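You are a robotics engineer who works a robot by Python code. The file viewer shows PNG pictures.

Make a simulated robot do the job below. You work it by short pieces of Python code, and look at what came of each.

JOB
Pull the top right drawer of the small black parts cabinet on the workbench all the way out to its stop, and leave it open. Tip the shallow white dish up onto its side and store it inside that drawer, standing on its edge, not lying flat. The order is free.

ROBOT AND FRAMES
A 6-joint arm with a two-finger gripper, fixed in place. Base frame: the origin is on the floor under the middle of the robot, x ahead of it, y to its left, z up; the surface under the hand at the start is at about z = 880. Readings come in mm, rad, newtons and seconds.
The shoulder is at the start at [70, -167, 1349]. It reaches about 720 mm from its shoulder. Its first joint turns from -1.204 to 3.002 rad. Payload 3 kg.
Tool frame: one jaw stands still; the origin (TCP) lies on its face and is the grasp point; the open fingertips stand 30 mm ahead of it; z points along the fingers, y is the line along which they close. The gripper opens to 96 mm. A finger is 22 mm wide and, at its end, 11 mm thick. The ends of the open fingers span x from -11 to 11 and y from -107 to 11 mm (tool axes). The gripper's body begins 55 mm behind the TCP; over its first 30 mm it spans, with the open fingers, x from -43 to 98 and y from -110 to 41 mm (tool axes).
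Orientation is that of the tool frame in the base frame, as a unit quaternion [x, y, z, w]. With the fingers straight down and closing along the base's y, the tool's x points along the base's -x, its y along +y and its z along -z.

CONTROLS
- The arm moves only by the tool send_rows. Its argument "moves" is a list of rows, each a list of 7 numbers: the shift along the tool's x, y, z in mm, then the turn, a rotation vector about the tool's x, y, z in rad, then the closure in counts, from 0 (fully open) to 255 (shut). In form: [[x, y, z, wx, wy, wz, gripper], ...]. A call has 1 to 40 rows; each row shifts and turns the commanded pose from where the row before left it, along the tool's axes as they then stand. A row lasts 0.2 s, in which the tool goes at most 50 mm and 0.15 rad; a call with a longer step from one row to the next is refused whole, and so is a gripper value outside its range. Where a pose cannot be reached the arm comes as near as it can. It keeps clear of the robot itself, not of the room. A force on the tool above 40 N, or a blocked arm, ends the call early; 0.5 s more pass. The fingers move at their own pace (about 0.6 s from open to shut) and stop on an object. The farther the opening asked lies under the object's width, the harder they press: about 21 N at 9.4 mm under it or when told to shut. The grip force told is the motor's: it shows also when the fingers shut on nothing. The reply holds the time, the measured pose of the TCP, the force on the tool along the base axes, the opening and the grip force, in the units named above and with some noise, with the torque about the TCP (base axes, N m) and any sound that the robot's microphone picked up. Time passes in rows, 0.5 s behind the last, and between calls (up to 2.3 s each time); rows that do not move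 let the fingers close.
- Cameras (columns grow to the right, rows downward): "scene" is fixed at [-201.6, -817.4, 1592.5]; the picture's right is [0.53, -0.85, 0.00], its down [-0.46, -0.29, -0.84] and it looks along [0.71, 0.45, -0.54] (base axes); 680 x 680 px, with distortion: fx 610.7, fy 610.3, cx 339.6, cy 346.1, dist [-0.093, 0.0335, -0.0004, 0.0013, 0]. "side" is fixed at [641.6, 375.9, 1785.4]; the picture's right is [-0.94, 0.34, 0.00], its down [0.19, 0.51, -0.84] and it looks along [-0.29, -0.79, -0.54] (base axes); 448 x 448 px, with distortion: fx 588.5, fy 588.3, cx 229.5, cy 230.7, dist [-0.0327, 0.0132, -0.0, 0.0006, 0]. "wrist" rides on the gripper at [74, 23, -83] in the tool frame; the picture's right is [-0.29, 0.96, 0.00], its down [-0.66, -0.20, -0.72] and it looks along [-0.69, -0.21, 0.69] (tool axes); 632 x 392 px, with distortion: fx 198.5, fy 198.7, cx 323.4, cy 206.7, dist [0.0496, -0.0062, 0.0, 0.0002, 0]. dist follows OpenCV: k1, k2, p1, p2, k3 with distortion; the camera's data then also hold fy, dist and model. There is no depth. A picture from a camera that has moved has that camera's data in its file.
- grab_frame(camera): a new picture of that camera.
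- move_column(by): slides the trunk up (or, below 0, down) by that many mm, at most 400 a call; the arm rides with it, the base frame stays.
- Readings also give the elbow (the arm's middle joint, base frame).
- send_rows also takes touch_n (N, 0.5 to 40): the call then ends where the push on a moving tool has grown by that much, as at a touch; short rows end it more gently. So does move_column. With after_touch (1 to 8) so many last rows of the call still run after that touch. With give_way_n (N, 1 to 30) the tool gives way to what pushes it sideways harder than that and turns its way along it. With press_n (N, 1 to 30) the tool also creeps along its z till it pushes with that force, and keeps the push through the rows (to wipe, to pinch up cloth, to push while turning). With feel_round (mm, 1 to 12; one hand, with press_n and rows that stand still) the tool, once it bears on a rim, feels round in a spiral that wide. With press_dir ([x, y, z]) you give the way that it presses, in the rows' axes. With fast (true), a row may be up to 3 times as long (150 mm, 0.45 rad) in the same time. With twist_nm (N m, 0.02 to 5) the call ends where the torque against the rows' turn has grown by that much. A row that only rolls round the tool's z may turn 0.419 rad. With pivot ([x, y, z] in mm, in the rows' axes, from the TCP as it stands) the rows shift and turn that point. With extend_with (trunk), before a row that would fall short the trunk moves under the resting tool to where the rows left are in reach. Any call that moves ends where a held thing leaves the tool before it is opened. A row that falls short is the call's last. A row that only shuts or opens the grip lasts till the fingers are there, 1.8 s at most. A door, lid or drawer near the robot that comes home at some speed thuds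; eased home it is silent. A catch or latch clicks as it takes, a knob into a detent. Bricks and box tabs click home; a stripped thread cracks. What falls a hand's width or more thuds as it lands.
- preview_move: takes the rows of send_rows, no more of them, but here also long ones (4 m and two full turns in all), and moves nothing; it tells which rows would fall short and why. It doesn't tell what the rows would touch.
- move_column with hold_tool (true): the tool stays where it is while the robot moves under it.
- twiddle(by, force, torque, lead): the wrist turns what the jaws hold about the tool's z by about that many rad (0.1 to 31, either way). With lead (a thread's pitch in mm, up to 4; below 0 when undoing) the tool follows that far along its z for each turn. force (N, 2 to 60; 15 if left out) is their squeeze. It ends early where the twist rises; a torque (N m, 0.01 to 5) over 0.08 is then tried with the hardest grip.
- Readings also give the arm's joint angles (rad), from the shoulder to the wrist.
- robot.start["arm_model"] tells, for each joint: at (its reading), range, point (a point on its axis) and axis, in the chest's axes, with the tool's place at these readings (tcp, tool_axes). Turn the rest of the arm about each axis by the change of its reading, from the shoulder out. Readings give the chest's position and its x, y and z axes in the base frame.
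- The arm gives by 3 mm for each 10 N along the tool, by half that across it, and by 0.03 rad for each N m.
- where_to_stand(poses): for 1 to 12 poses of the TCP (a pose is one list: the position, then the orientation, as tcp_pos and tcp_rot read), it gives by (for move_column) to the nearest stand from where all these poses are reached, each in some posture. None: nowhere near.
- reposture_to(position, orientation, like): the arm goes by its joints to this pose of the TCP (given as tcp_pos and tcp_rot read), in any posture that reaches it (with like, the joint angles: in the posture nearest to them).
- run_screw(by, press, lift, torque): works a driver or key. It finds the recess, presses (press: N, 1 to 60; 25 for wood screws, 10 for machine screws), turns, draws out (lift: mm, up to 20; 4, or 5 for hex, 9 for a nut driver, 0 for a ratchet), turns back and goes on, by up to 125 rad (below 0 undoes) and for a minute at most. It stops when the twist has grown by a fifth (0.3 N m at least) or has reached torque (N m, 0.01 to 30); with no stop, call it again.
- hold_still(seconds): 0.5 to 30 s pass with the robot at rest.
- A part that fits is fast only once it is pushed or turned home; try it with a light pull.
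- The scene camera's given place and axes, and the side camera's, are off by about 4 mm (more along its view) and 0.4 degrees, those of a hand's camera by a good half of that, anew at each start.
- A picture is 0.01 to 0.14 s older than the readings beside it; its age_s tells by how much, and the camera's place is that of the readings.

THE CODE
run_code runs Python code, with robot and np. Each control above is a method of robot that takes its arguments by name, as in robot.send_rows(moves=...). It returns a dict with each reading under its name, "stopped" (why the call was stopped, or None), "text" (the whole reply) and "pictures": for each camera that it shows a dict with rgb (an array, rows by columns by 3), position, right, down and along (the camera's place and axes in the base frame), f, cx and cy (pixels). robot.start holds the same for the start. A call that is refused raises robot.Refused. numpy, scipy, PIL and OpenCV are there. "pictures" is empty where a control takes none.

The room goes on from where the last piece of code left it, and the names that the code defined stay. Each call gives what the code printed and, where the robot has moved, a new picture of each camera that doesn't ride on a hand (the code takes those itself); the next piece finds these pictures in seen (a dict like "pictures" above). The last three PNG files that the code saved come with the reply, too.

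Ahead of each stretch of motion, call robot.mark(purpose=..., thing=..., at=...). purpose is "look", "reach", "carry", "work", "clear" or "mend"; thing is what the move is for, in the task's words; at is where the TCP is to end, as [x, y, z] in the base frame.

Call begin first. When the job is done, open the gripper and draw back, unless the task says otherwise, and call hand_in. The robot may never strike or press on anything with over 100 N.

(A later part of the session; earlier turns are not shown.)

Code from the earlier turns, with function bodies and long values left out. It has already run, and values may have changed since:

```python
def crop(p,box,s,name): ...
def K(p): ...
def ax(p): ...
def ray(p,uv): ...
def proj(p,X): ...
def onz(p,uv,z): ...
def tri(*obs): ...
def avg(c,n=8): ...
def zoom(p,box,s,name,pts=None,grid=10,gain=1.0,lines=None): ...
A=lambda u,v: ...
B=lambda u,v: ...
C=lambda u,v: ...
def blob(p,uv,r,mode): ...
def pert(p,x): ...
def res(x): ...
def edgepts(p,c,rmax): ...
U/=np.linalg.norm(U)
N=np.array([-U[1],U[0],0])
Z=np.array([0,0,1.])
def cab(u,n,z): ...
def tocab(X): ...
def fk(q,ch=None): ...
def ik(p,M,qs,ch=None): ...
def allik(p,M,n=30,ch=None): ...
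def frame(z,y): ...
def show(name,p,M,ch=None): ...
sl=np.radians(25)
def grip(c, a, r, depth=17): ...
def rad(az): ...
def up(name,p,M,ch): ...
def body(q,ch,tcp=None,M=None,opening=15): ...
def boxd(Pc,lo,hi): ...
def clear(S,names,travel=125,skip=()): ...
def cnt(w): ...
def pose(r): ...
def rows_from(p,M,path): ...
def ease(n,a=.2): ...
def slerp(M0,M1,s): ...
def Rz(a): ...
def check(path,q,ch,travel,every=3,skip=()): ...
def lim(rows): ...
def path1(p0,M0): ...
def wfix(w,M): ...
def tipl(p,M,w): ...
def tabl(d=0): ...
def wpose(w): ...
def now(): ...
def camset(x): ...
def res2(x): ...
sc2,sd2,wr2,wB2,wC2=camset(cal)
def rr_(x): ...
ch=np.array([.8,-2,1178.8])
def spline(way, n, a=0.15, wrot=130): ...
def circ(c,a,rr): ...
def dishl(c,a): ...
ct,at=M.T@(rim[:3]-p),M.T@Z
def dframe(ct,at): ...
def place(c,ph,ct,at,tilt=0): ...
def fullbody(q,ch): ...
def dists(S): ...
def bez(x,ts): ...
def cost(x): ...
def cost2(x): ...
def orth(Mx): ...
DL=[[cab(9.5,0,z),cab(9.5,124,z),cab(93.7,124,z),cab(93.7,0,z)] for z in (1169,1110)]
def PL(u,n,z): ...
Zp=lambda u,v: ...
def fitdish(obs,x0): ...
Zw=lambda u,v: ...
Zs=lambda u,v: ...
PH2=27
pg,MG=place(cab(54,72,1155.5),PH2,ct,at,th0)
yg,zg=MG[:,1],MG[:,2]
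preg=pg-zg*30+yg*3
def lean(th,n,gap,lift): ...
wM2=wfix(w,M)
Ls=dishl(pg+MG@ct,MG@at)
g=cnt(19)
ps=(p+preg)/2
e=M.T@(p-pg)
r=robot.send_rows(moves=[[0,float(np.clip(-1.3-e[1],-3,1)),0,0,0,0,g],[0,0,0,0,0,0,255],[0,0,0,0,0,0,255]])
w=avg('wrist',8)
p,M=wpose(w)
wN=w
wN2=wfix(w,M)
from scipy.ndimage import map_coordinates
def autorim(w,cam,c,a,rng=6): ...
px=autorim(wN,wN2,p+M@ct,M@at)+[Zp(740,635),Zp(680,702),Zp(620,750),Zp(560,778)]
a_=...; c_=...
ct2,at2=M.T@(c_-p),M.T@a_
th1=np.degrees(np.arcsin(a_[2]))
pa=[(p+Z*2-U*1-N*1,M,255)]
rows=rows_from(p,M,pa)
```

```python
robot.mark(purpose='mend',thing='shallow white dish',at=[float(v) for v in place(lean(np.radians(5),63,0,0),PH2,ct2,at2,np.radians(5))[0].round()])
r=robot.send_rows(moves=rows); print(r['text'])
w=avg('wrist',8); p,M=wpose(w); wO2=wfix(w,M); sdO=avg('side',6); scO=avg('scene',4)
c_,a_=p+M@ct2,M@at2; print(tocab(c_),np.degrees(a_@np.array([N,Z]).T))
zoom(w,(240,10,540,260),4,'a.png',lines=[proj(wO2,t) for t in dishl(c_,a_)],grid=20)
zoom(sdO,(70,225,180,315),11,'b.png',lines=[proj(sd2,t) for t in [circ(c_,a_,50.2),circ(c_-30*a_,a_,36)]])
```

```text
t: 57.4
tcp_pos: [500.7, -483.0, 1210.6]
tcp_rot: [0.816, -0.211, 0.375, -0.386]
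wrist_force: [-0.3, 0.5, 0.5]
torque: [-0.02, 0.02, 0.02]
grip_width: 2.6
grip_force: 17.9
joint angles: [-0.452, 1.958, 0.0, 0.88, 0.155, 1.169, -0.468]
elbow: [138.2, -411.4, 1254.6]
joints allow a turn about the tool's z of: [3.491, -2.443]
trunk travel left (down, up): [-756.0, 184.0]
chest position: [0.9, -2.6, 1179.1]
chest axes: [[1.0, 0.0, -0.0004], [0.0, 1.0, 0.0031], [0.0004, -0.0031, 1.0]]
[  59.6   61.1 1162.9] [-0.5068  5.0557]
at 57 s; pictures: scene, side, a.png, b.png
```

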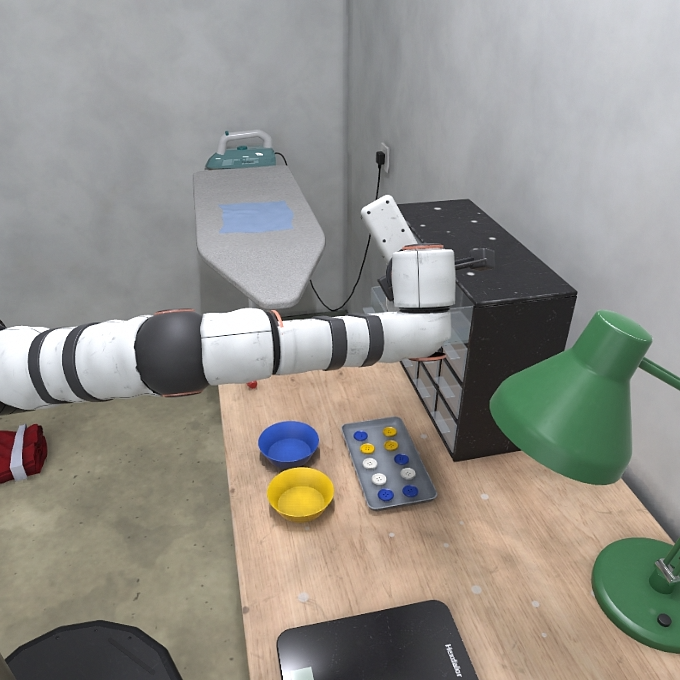

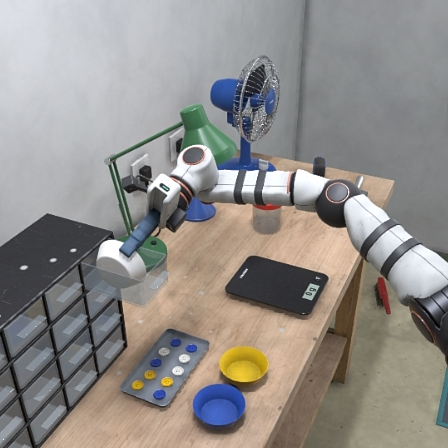

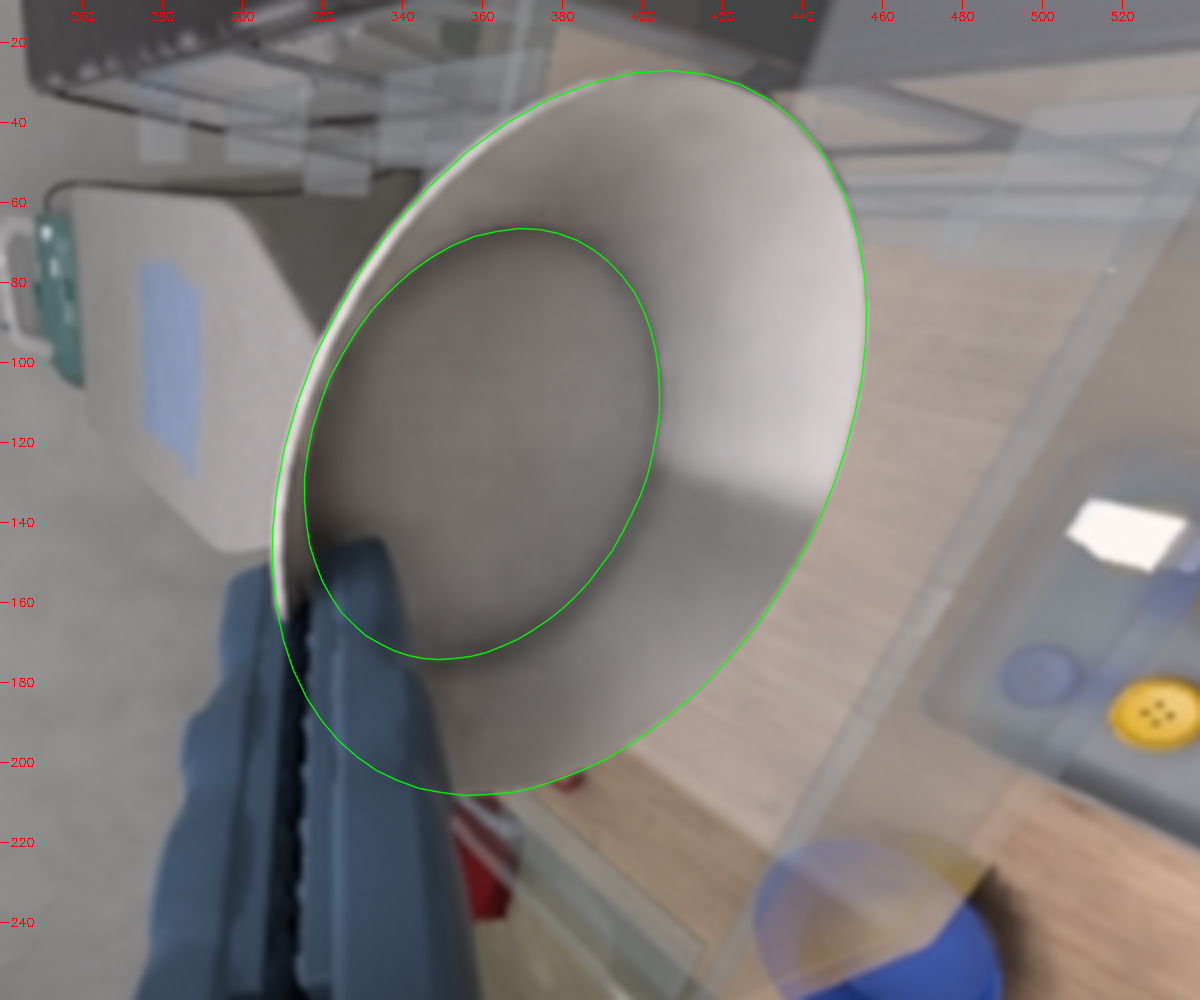

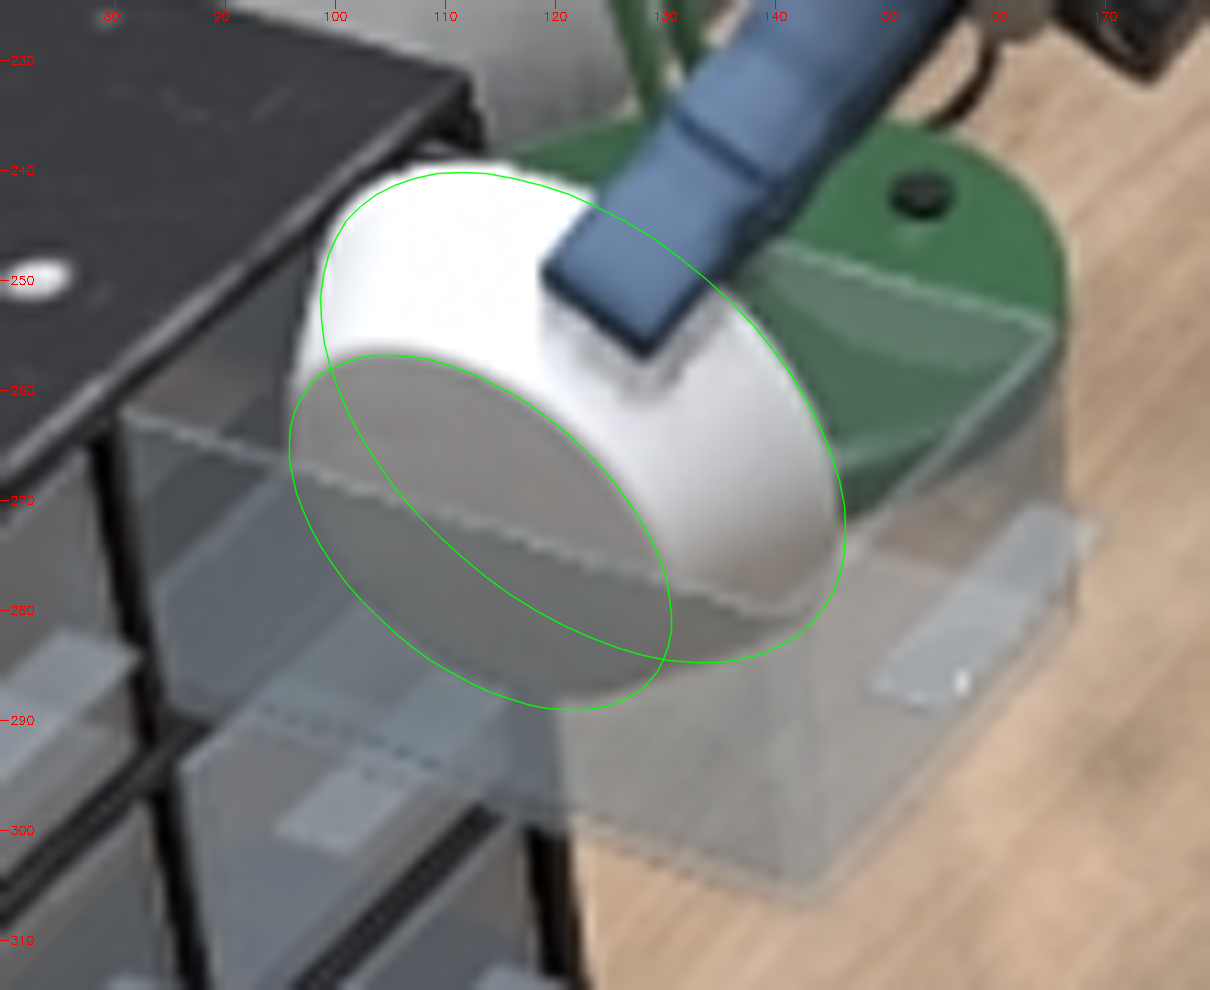

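```python
pa=[(*place(cab(60.2,61.5,1162.9-k*.9),PH2,ct2,at2,np.radians(5-2*min(1,k/2))),255) for k in range(1,11)]
r=robot.send_rows(moves=rows_from(p,M,pa),touch_n=2); print(r['text'])
p,M=now(); print(tocab(p+M@ct2))
if r['stopped']:
    r=robot.send_rows(moves=[[*map(float,M.T@(-Z*.7)),0,0,0,255]]+[[0,0,0,0,0,0,255]]*2); print(r['mean force'],r['torque'],r['grip_width'])
w=avg('wrist',8); p,M=wpose(w); wO2=wfix(w,M)
c_,a_=p+M@ct2,M@at2; print(tocab(c_),np.degrees(a_@np.array([N,Z]).T))
zoom(w,(240,10,540,260),4,'a.png',lines=[proj(wO2,t) for t in dishl(c_,a_)],grid=20)
```

```text
t: 59.5
tcp_pos: [500.5, -483.0, 1206.3]
tcp_rot: [0.803, -0.216, 0.385, -0.4]
wrist_force: [1.2, -0.4, 0.6]
torque: [0.02, 0.02, 0.04]
grip_width: 2.6
grip_force: 17.3
joint angles: [-0.421, 1.92, 0.0, 0.922, 0.15, 1.131, -0.475]
elbow: [133.4, -412.9, 1251.5]
joints allow a turn about the tool's z of: [3.491, -2.443]
trunk travel left (down, up): [-756.0, 184.0]
chest position: [0.9, -2.5, 1179.1]
chest axes: [[1.0, 0.0, -0.0004], [0.0, 1.0, 0.0031], [0.0004, -0.0031, 1.0]]
stopped in row 8: the force on the tool changed by as much as was asked; the commanded pose now lies on the row's line, as far along as the tool got
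[  60.5   62.1 1159.8]
[-0.12, -0.14, 0.21] [-0.02, 0.02, -0.01] 2.6
[  60.5   62.2 1159.6] [0.1548 2.6746]
at 60 s; pictures: scene, side, a.png
```

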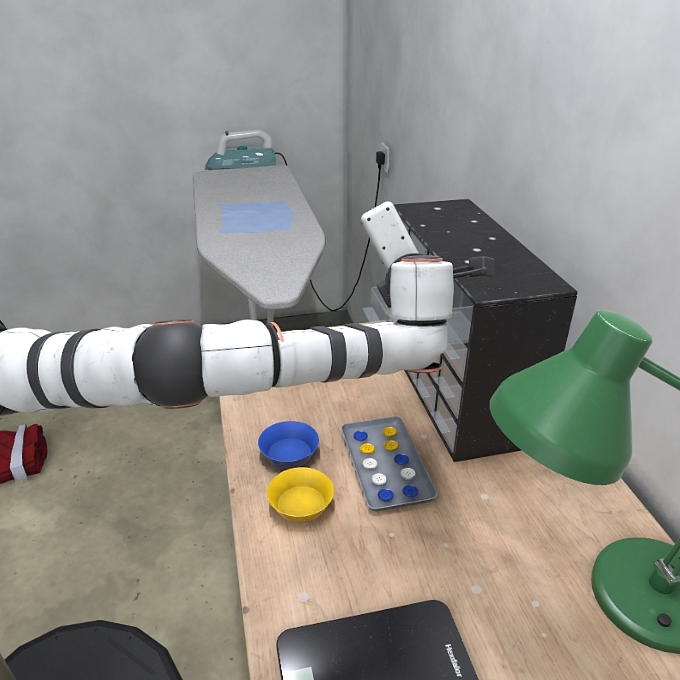

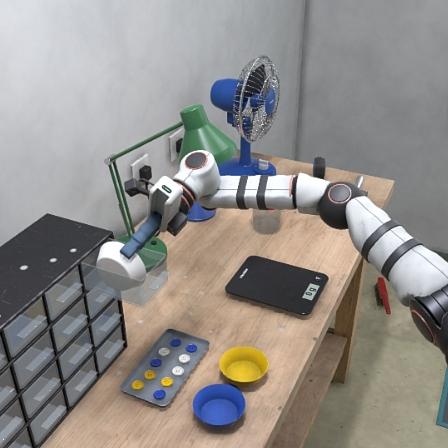

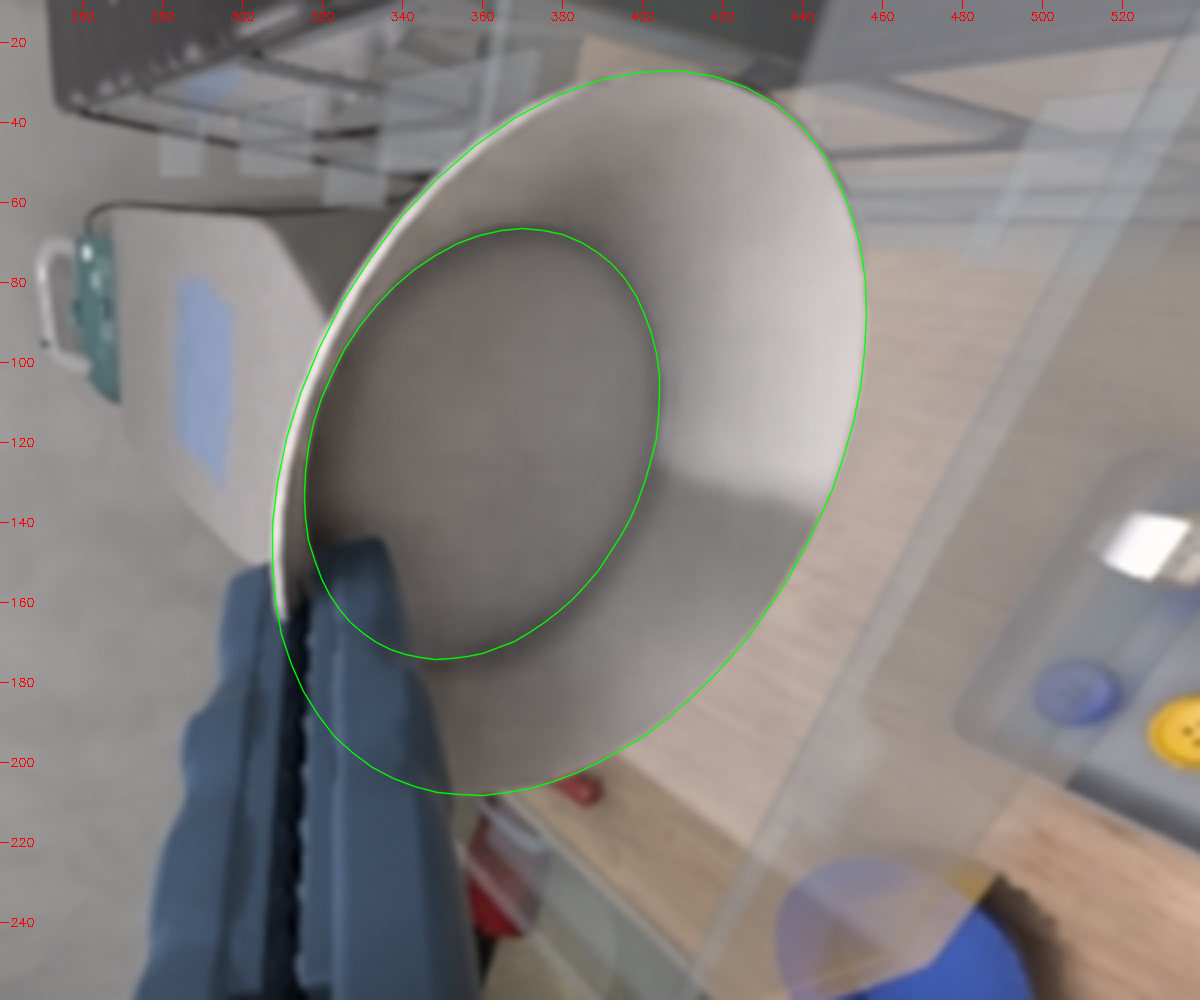

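```python
for i in range(3):
    r=robot.send_rows(moves=[[*map(float,M.T@(-Z*(1.2 if i==0 else .7))),0,0,0,255]]+[[0,0,0,0,0,0,255]]*2); print(r['mean force'],r['wrist_force'],r['torque'],r['grip_width'])
    if r['mean force'][2]>1.8: break
w=avg('wrist',8); p,M=wpose(w); wO2=wfix(w,M)
c_,a_=p+M@ct2,M@at2; print(tocab(c_),np.degrees(a_@np.array([N,Z]).T))
zoom(w,(240,10,540,260),4,'a.png',lines=[proj(wO2,t) for t in dishl(c_,a_)],grid=20)
```

```text
[-0.15, 0.1, 2.77] [-0.2, 0.5, 2.2] [-0.03, -0.11, 0.03] 2.6
[  60.7   63.4 1157.3] [0.1825 2.4788]
at 61 s; pictures: scene, side, a.png
```

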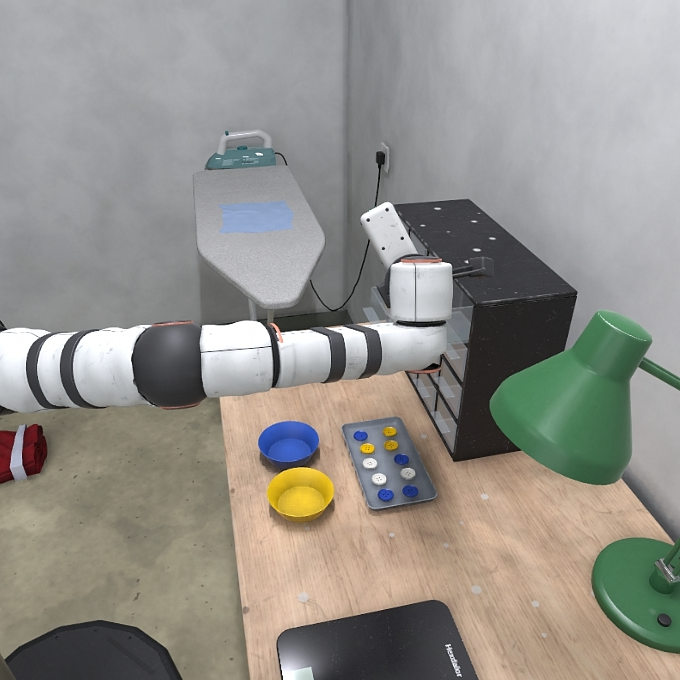

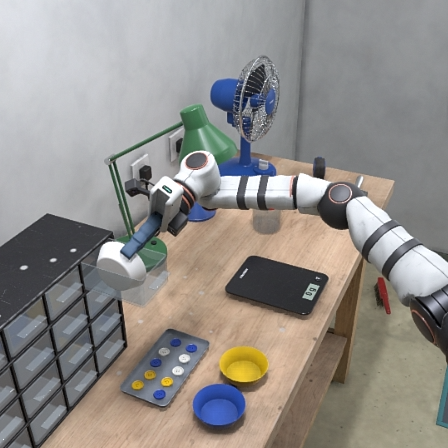

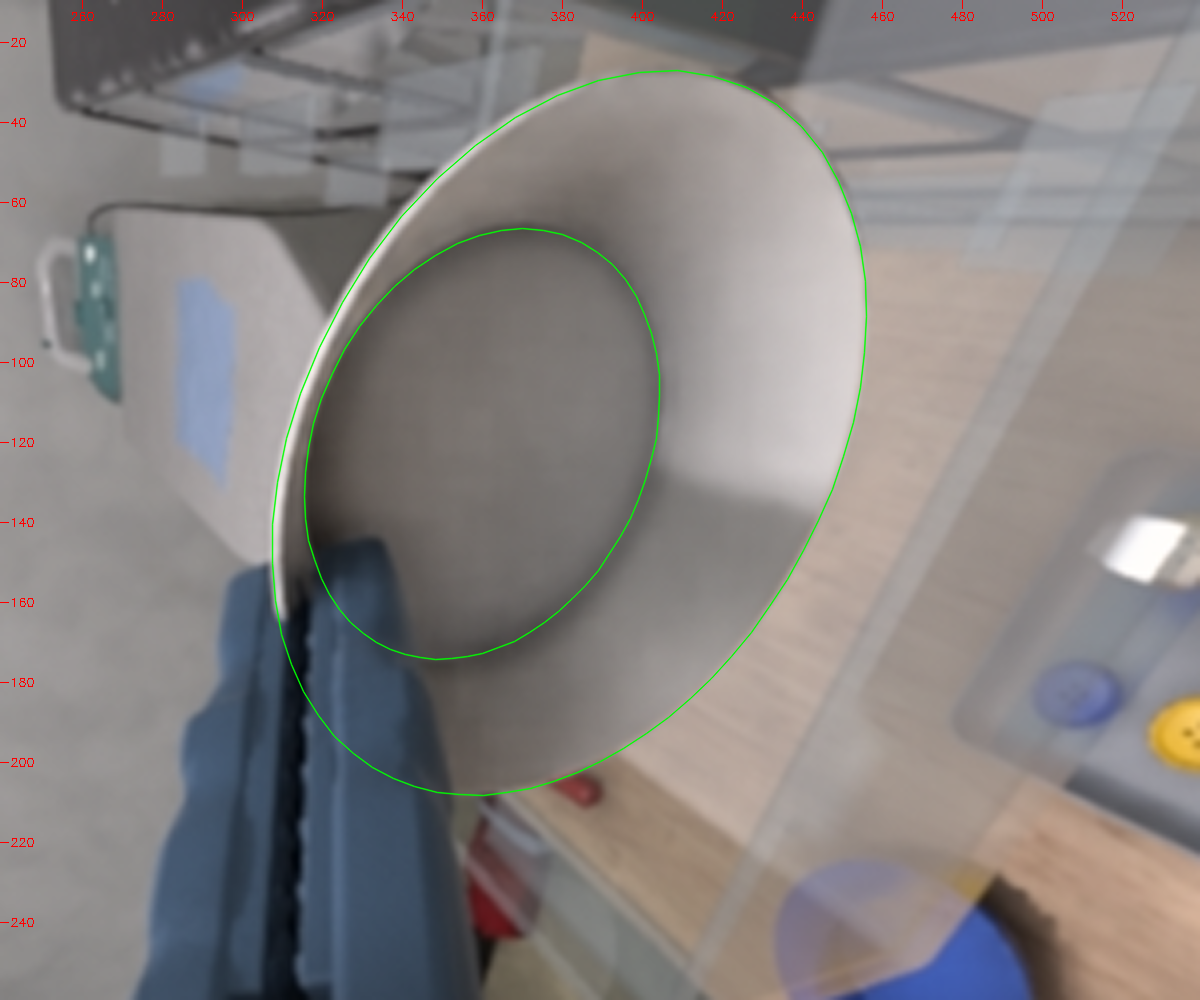

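```python
yk,zk=M[:,1],M[:,2]
pend=p-zk*30+Z*75+N*90; Mend=Rz(np.radians(20))@M
robot.mark(purpose='clear',thing='shallow white dish',at=[float(v) for v in pend.round()])
g=cnt(25)
r=robot.send_rows(moves=rows_from(p,M,[(p-Z*.4,M,g),(p-Z*.8+yk*.6,M,g),(p-Z*.8+yk*2.2,M,g)])); print(r['text'])
w=avg('wrist',8); p,M=wpose(w); wP=w; wP2=wfix(w,M); sdP=avg('side',6)
zoom(w,(240,10,540,260),4,'a.png',lines=[proj(wP2,t) for t in dishl(c_,a_)],grid=20)
zoom(sdP,(70,225,180,315),11,'b.png',lines=[proj(sd2,t) for t in [circ(c_,a_,50.2),circ(c_-30*a_,a_,36)]])
```

```text
t: 62.0
tcp_pos: [500.8, -484.1, 1201.0]
tcp_rot: [0.805, -0.216, 0.384, -0.398]
wrist_force: [-0.3, 0.1, 0.0]
torque: [-0.01, 0.02, 0.0]
grip_width: 24.9
grip_force: 0.0
joint angles: [-0.424, 1.916, 0.0, 0.925, 0.147, 1.127, -0.482]
elbow: [130.0, -412.0, 1245.8]
joints allow a turn about the tool's z of: [3.491, -2.443]
trunk travel left (down, up): [-756.0, 184.0]
chest position: [0.0, -3.7, 1178.5]
chest axes: [[1.0, 0.0, -0.0004], [0.0, 1.0, 0.0032], [0.0004, -0.0032, 1.0]]
at 62 s; pictures: scene, side, a.png, b.png
```

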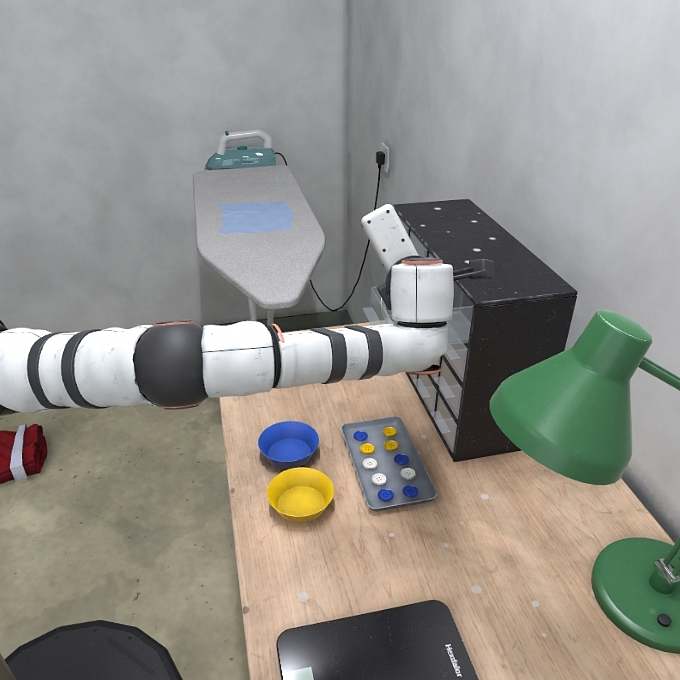

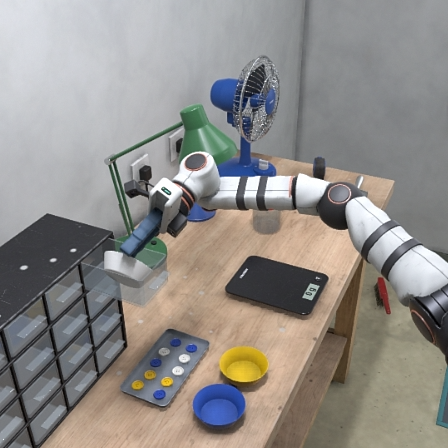

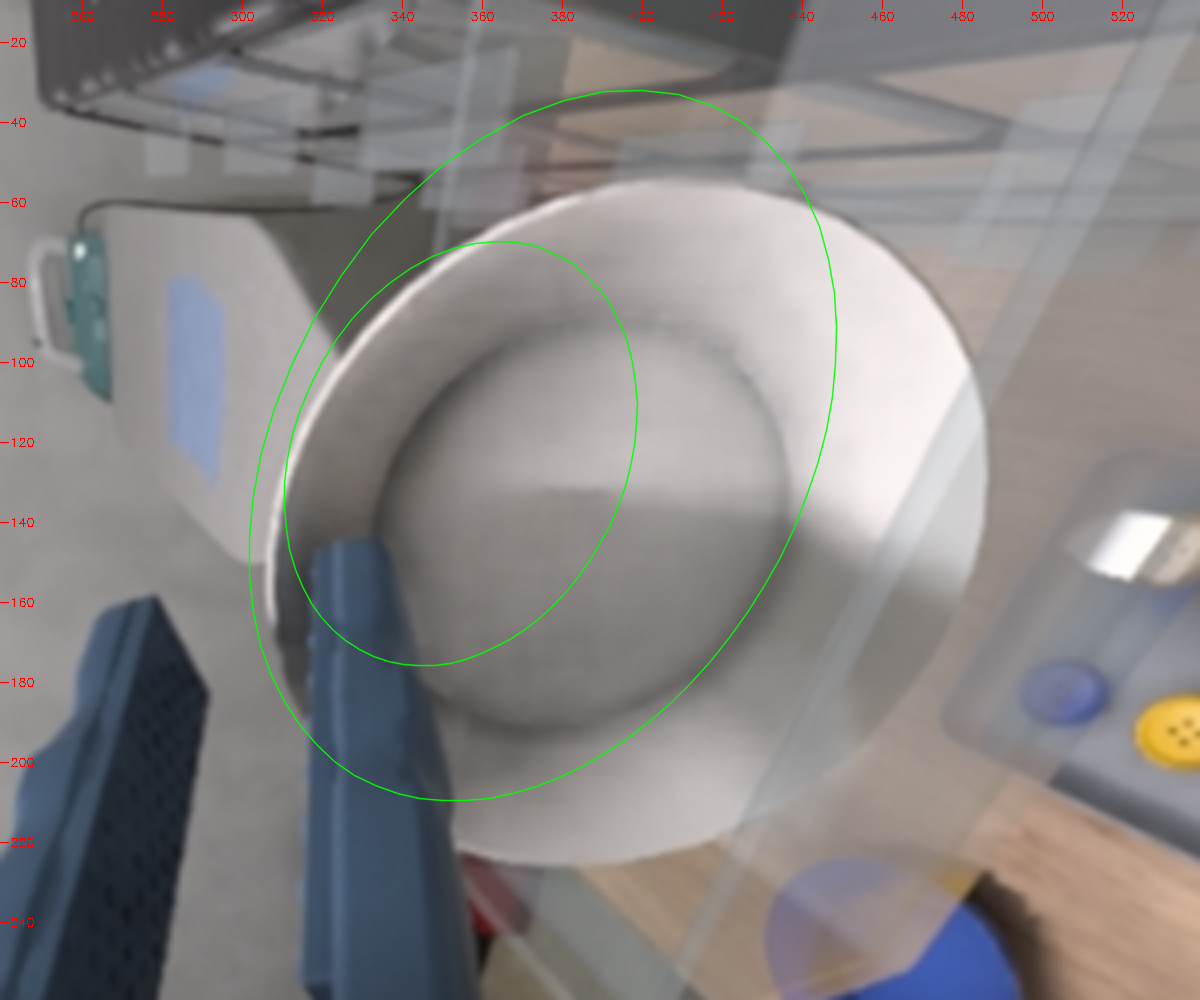

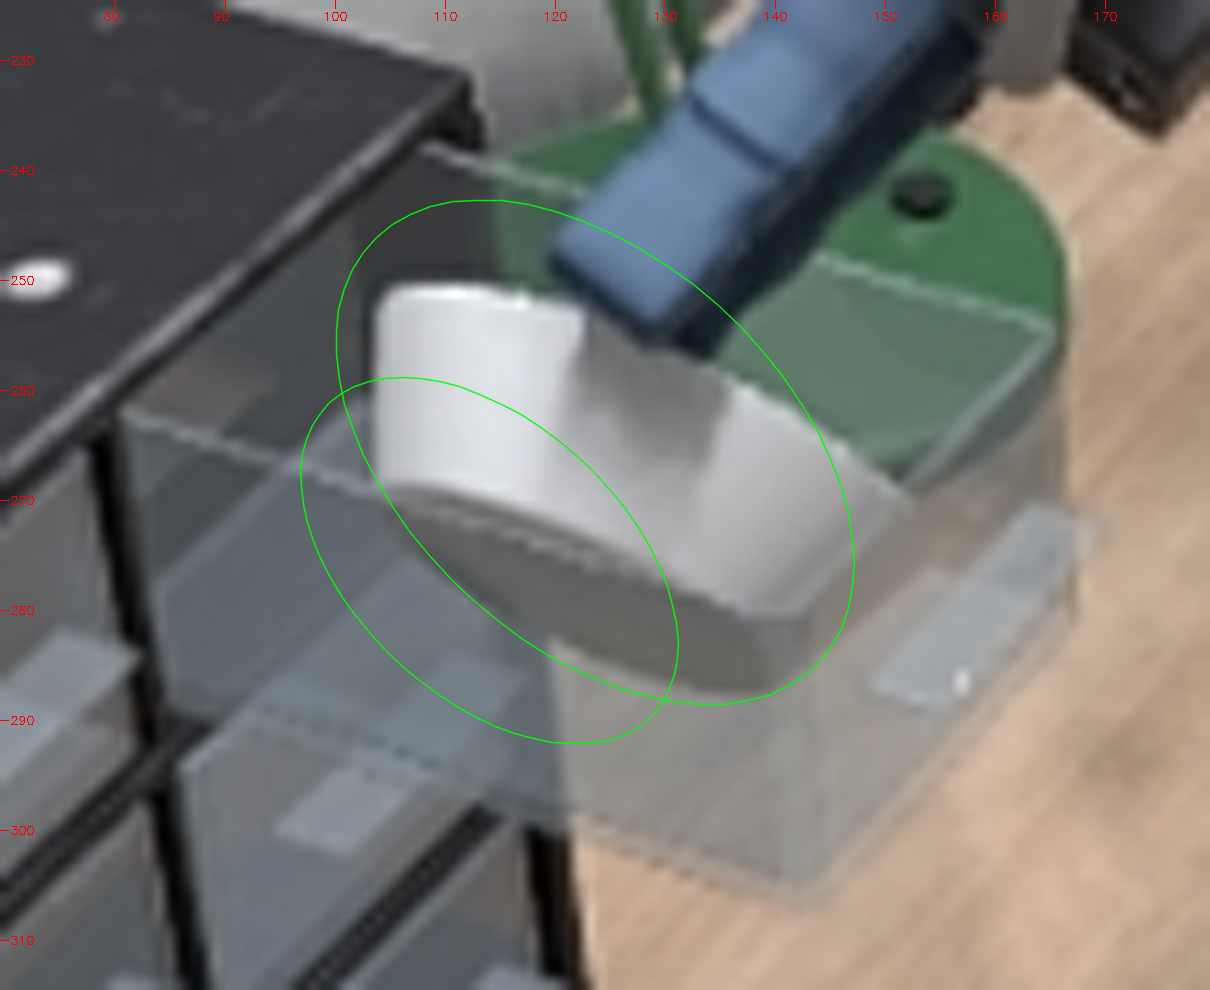

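```python
wP=avg('wrist',8); p,M=wpose(wP); wP2=wfix(wP,M); sdP=avg('side',8)
rimpx=[Zp(*t) for t in [(264,590),(275,490),(310,395),(380,305),(480,232),(580,193),(690,178),(820,205),(920,283),(975,390),(989,480),(965,600),(740,826),(650,855),(540,866),(285,685)]]
flpx=[Zp(*t) for t in [(380,510),(425,415),(500,350),(600,322),(720,362),(790,490),(755,610),(660,700),(550,730)]]
Zs=lambda u,v:(70+(u+.5)/11-.5,225+(v+.5)/11-.5)
c_,a_=fitdish([(wP2,rimpx,0,50.2,1),(wP2,flpx,27.8,35.5,.5)],[55,70,1155,.4,0])
def report(c_,a_):
    for nm,cc in (('rim',circ(c_,a_,50.2)),('base',circ(c_-30*a_,a_,36.3))):
        T=np.array([tocab(v) for v in cc]); print(nm,'min',T.min(0),'max',T.max(0))
report(c_,a_)
for v in [(-11,0,30),(11,0,30),(-11,11,30)]:
    d=p+M@np.array(v)-c_; h=-(d@a_); print('depth',h.round(1),'radial gap',(48.5-h*np.tan(sl)-np.linalg.norm(d+h*a_)).round(1))
zoom(wP,(240,10,540,260),4,'a.png',lines=[proj(wP2,t) for t in dishl(c_,a_)],grid=20)
zoom(sdP,(70,225,180,315),11,'b.png',lines=[proj(sd2,t) for t in [circ(c_,a_,50.2),circ(c_-30*a_,a_,36)]])
```

```text
centre [  51.4   71.1 1156.7] lean,yaw [33.2 -0.5] rms 0.26
rim min [  23.9   21.  1114.8] max [  78.9  121.3 1198.7]
base min [  56.6   35.1 1110. ] max [  96.3  107.7 1170.7]
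depth 6.9 radial gap 4.7
depth 0.8 radial gap 3.5
depth 7.6 radial gap 15.4
at 62 s; pictures: a.png, b.png
```

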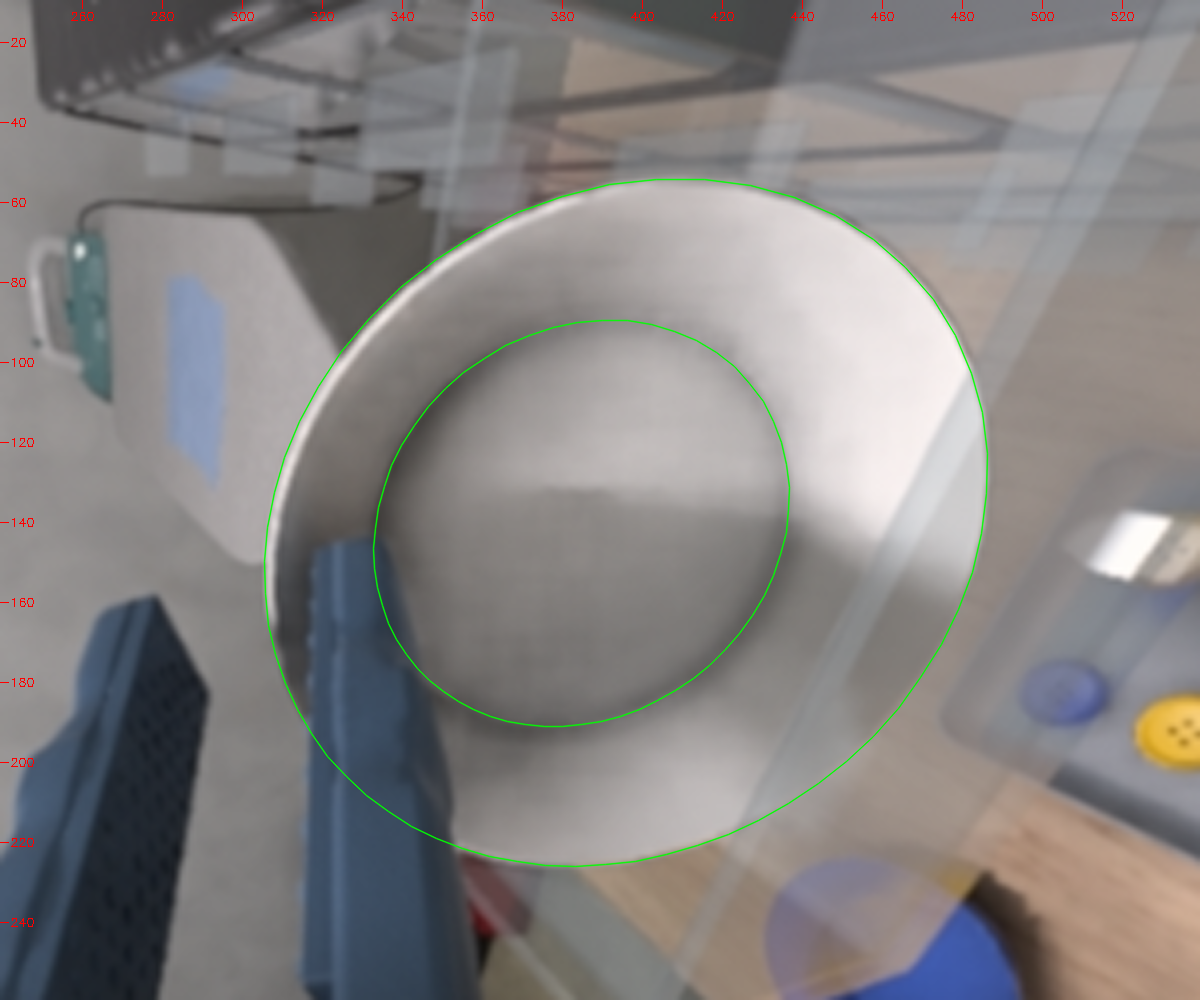

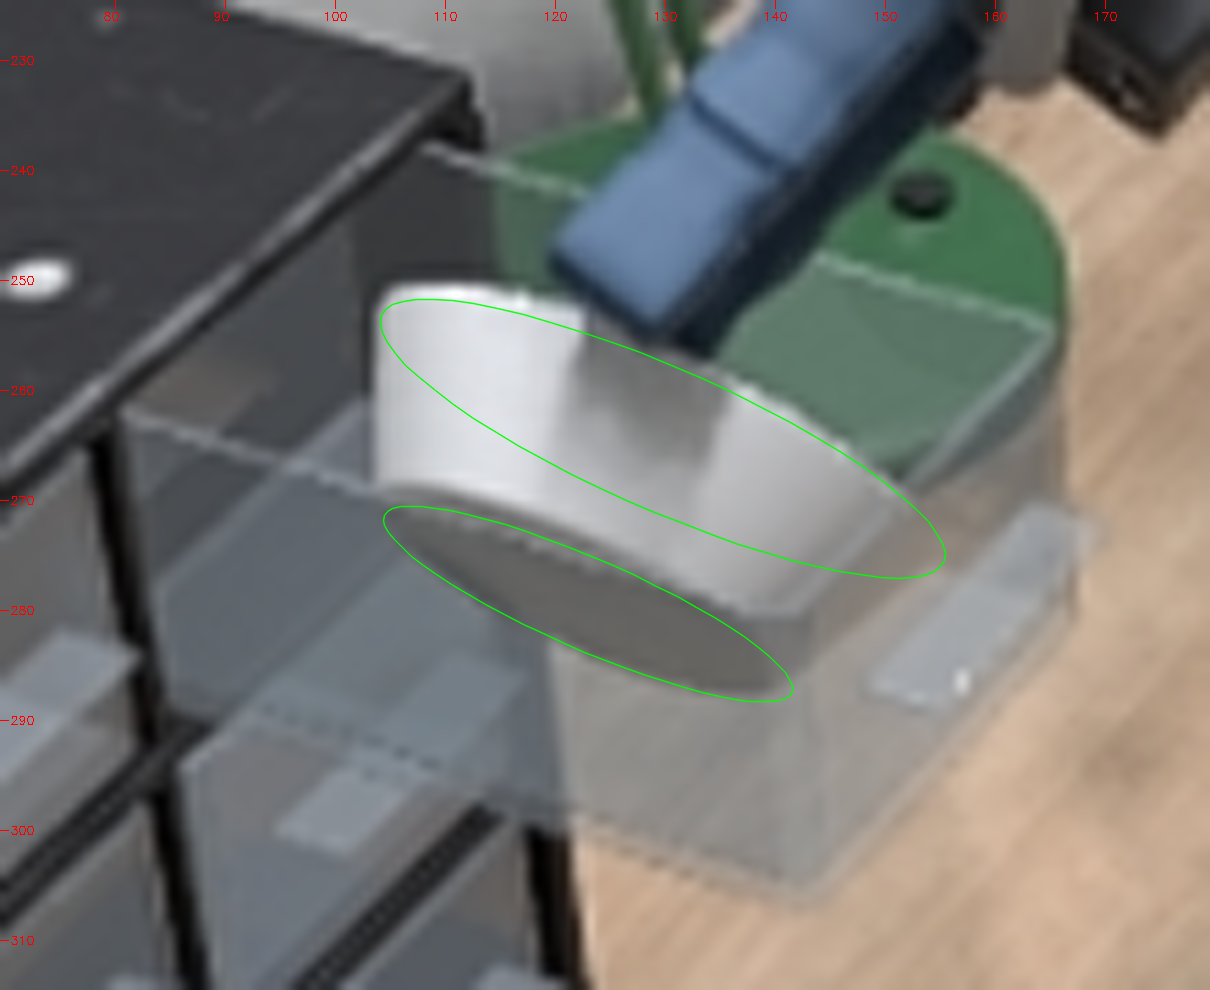

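```python
pg,MG=place(cab(51.5,71,1155.5),PH2,ct,at,np.radians(31.5)); yg,zg=MG[:,1],MG[:,2]
tip0=p+M[:,2]*30; tip1=pg+zg*(30-12)+yg*2; print(tocab(tip0),tocab(tip1))
pa=[]
for s_ in ease(7,.3):
    Ms=slerp(M,MG,s_); pa.append((tip0+(tip1-tip0)*s_-Ms[:,2]*30,Ms,cnt(25-6*s_)))
q=check(pa+[(pg,MG,cnt(19))],np.array(r['joint angles']),ch,125,3)
print([tocab(pg+MG@np.array(v)) for v in [(-11,-30,30),(-11,-14,30),(-11,-3,30)]])
rows=rows_from(p,M,pa); print(lim(rows),robot.preview_move(moves=rows)['text'])
robot.mark(purpose='mend',thing='shallow white dish',at=[float(v) for v in pg.round()])
r=robot.send_rows(moves=rows); print(r['text']); plast=pa[-1][0]
w=avg('wrist',8); p,M=wpose(w); wQ=w; wQ2=wfix(w,M); print(M.T@(p-plast))
zoom(w,(240,10,540,260),4,'a.png',lines=[proj(wQ2,t) for t in dishl(pg+MG@ct,MG@at)],grid=20)
```

```text
[  76.8   78.7 1188.6] [  74.1   89.8 1184.9]
0 [-0.46  1.93  0.    0.89  0.16  1.16 -0.49] 0.0 {'cab': (64, 'cam'), 'tabs': (117, 'fixed'), 'drawer': (2, 'fixed'), 'lamp': (69, 'wrist'), 'table': (240, 'upper')}
3 [-0.52  2.09  0.    0.75 -0.03  1.27 -0.38] 0.0 {'cab': (71, 'fixed'), 'tabs': (121, 'fixed'), 'drawer': (3, 'fixed'), 'lamp': (90, 'wrist'), 'table': (240, 'upper')}
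6 [-0.59  2.2   0.    0.65 -0.14  1.37 -0.34] 0.0 {'cab': (76, 'fixed'), 'tabs': (123, 'fixed'), 'drawer': (4, 'fixed'), 'lamp': (124, 'wrist'), 'table': (240, 'upper')}
7 [-0.6   2.2   0.    0.68 -0.13  1.33 -0.34] 0.0 {'cab': (74, 'fixed'), 'tabs': (115, 'fixed'), 'drawer': (-4, 'fixed'), 'lamp': (128, 'wrist'), 'table': (240, 'upper')}
[array([ 103.3,  110.6, 1185.8]), array([  90.8,  103.9, 1178.4]), array([  82.3,   99.3, 1173.3])]
(7, np.float64(3.1), np.float64(0.111)) every row is in reach
t: 63.7
tcp_pos: [499.4, -473.1, 1210.9]
tcp_rot: [0.928, -0.191, 0.249, -0.2]
wrist_force: [0.5, 0.0, -0.6]
torque: [-0.01, -0.01, 0.0]
grip_width: 18.7
grip_force: 0.1
joint angles: [-0.593, 2.211, 0.0, 0.639, -0.126, 1.384, -0.335]
elbow: [184.0, -376.7, 1295.4]
joints allow a turn about the tool's z of: [3.316, -2.618]
trunk travel left (down, up): [-756.0, 184.0]
chest position: [0.2, -3.3, 1178.5]
chest axes: [[1.0, 0.0, -0.0006], [0.0, 1.0, 0.0029], [0.0006, -0.0029, 1.0]]
[ 2.228 -1.08  -0.005]
at 64 s; pictures: scene, side, a.png
```

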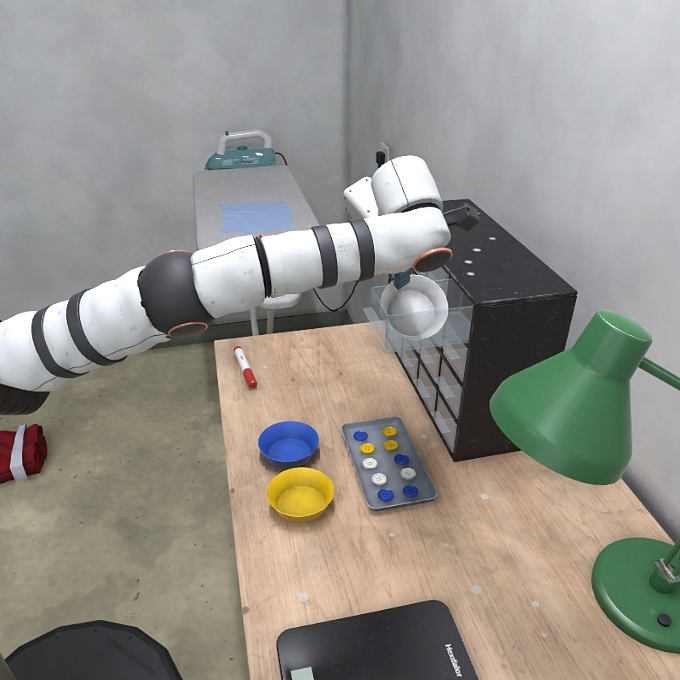

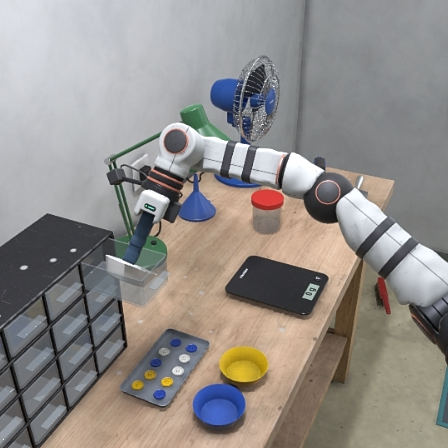

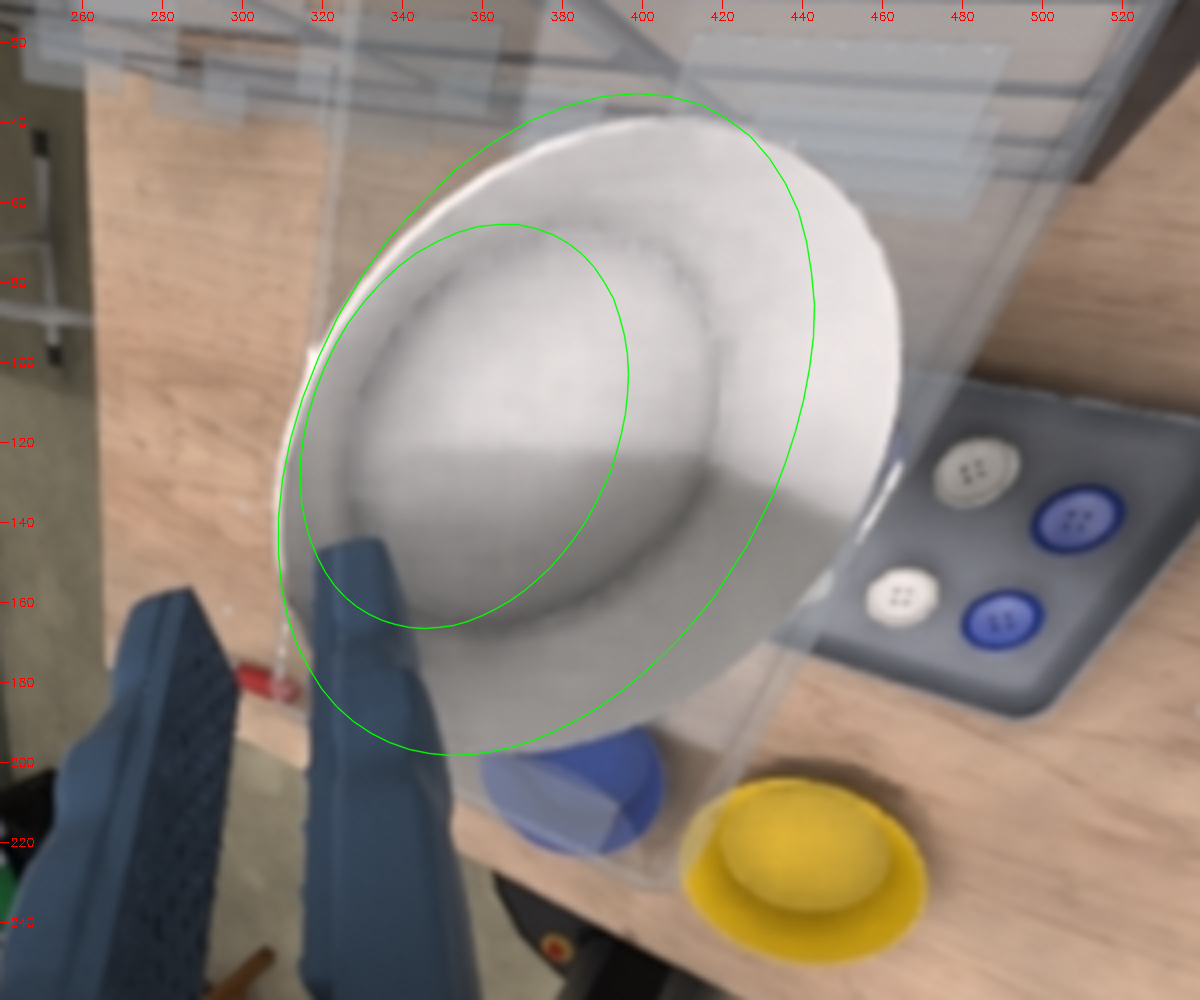

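```python
wQ=avg('wrist',8); p,M=wpose(wQ); wQ2=wfix(wQ,M); sdQ=avg('side',8); scQ=avg('scene',8)
rimpx=[Zp(*t) for t in [(275,520),(287,420),(335,318),(405,225),(490,163),(580,126),(670,114),(780,146),(862,215),(897,305),(900,390),(865,510),(750,662),(660,720),(540,750)]]
flpx=[Zp(*t) for t in [(348,460),(372,370),(440,280),(580,222),(690,275),(720,370),(695,495),(610,592),(500,634)]]
c_,a_=fitdish([(wQ2,rimpx,0,50.2,1),(wQ2,flpx,27.8,35.5,.5)],[48,70,1155,.7,0]); report(c_,a_)
for v in [(-11,0,30),(11,0,30),(-11,11,30)]:
    d=p+M@np.array(v)-c_; h=-(d@a_); print('depth',h.round(1),'radial gap',(48.5-h*np.tan(sl)-np.linalg.norm(d+h*a_)).round(1))
zoom(wQ,(240,10,540,260),4,'a.png',lines=[proj(wQ2,t) for t in dishl(c_,a_)],grid=20)
zoom(sdQ,(70,225,180,315),11,'b.png',lines=[proj(sd2,t) for t in [circ(c_,a_,50.2),circ(c_-30*a_,a_,36)]])
zoom(scQ,(355,255,485,365),9,'c.png',lines=[proj(sc2,t) for t in dishl(c_,a_)])
```

```text
centre [  48.8   72.6 1154.2] lean,yaw [51.2  6.3] rms 0.36
rim min [   9.6   22.6 1122.7] max [  88.1  122.7 1185.7]
base min [  39.1   34.4 1108.1] max [  95.9  106.7 1153.6]
depth -8.4 radial gap 8.5
depth -10.3 radial gap 7.3
depth -9.4 radial gap 19.7
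at 64 s; pictures: a.png, b.png, c.png
```

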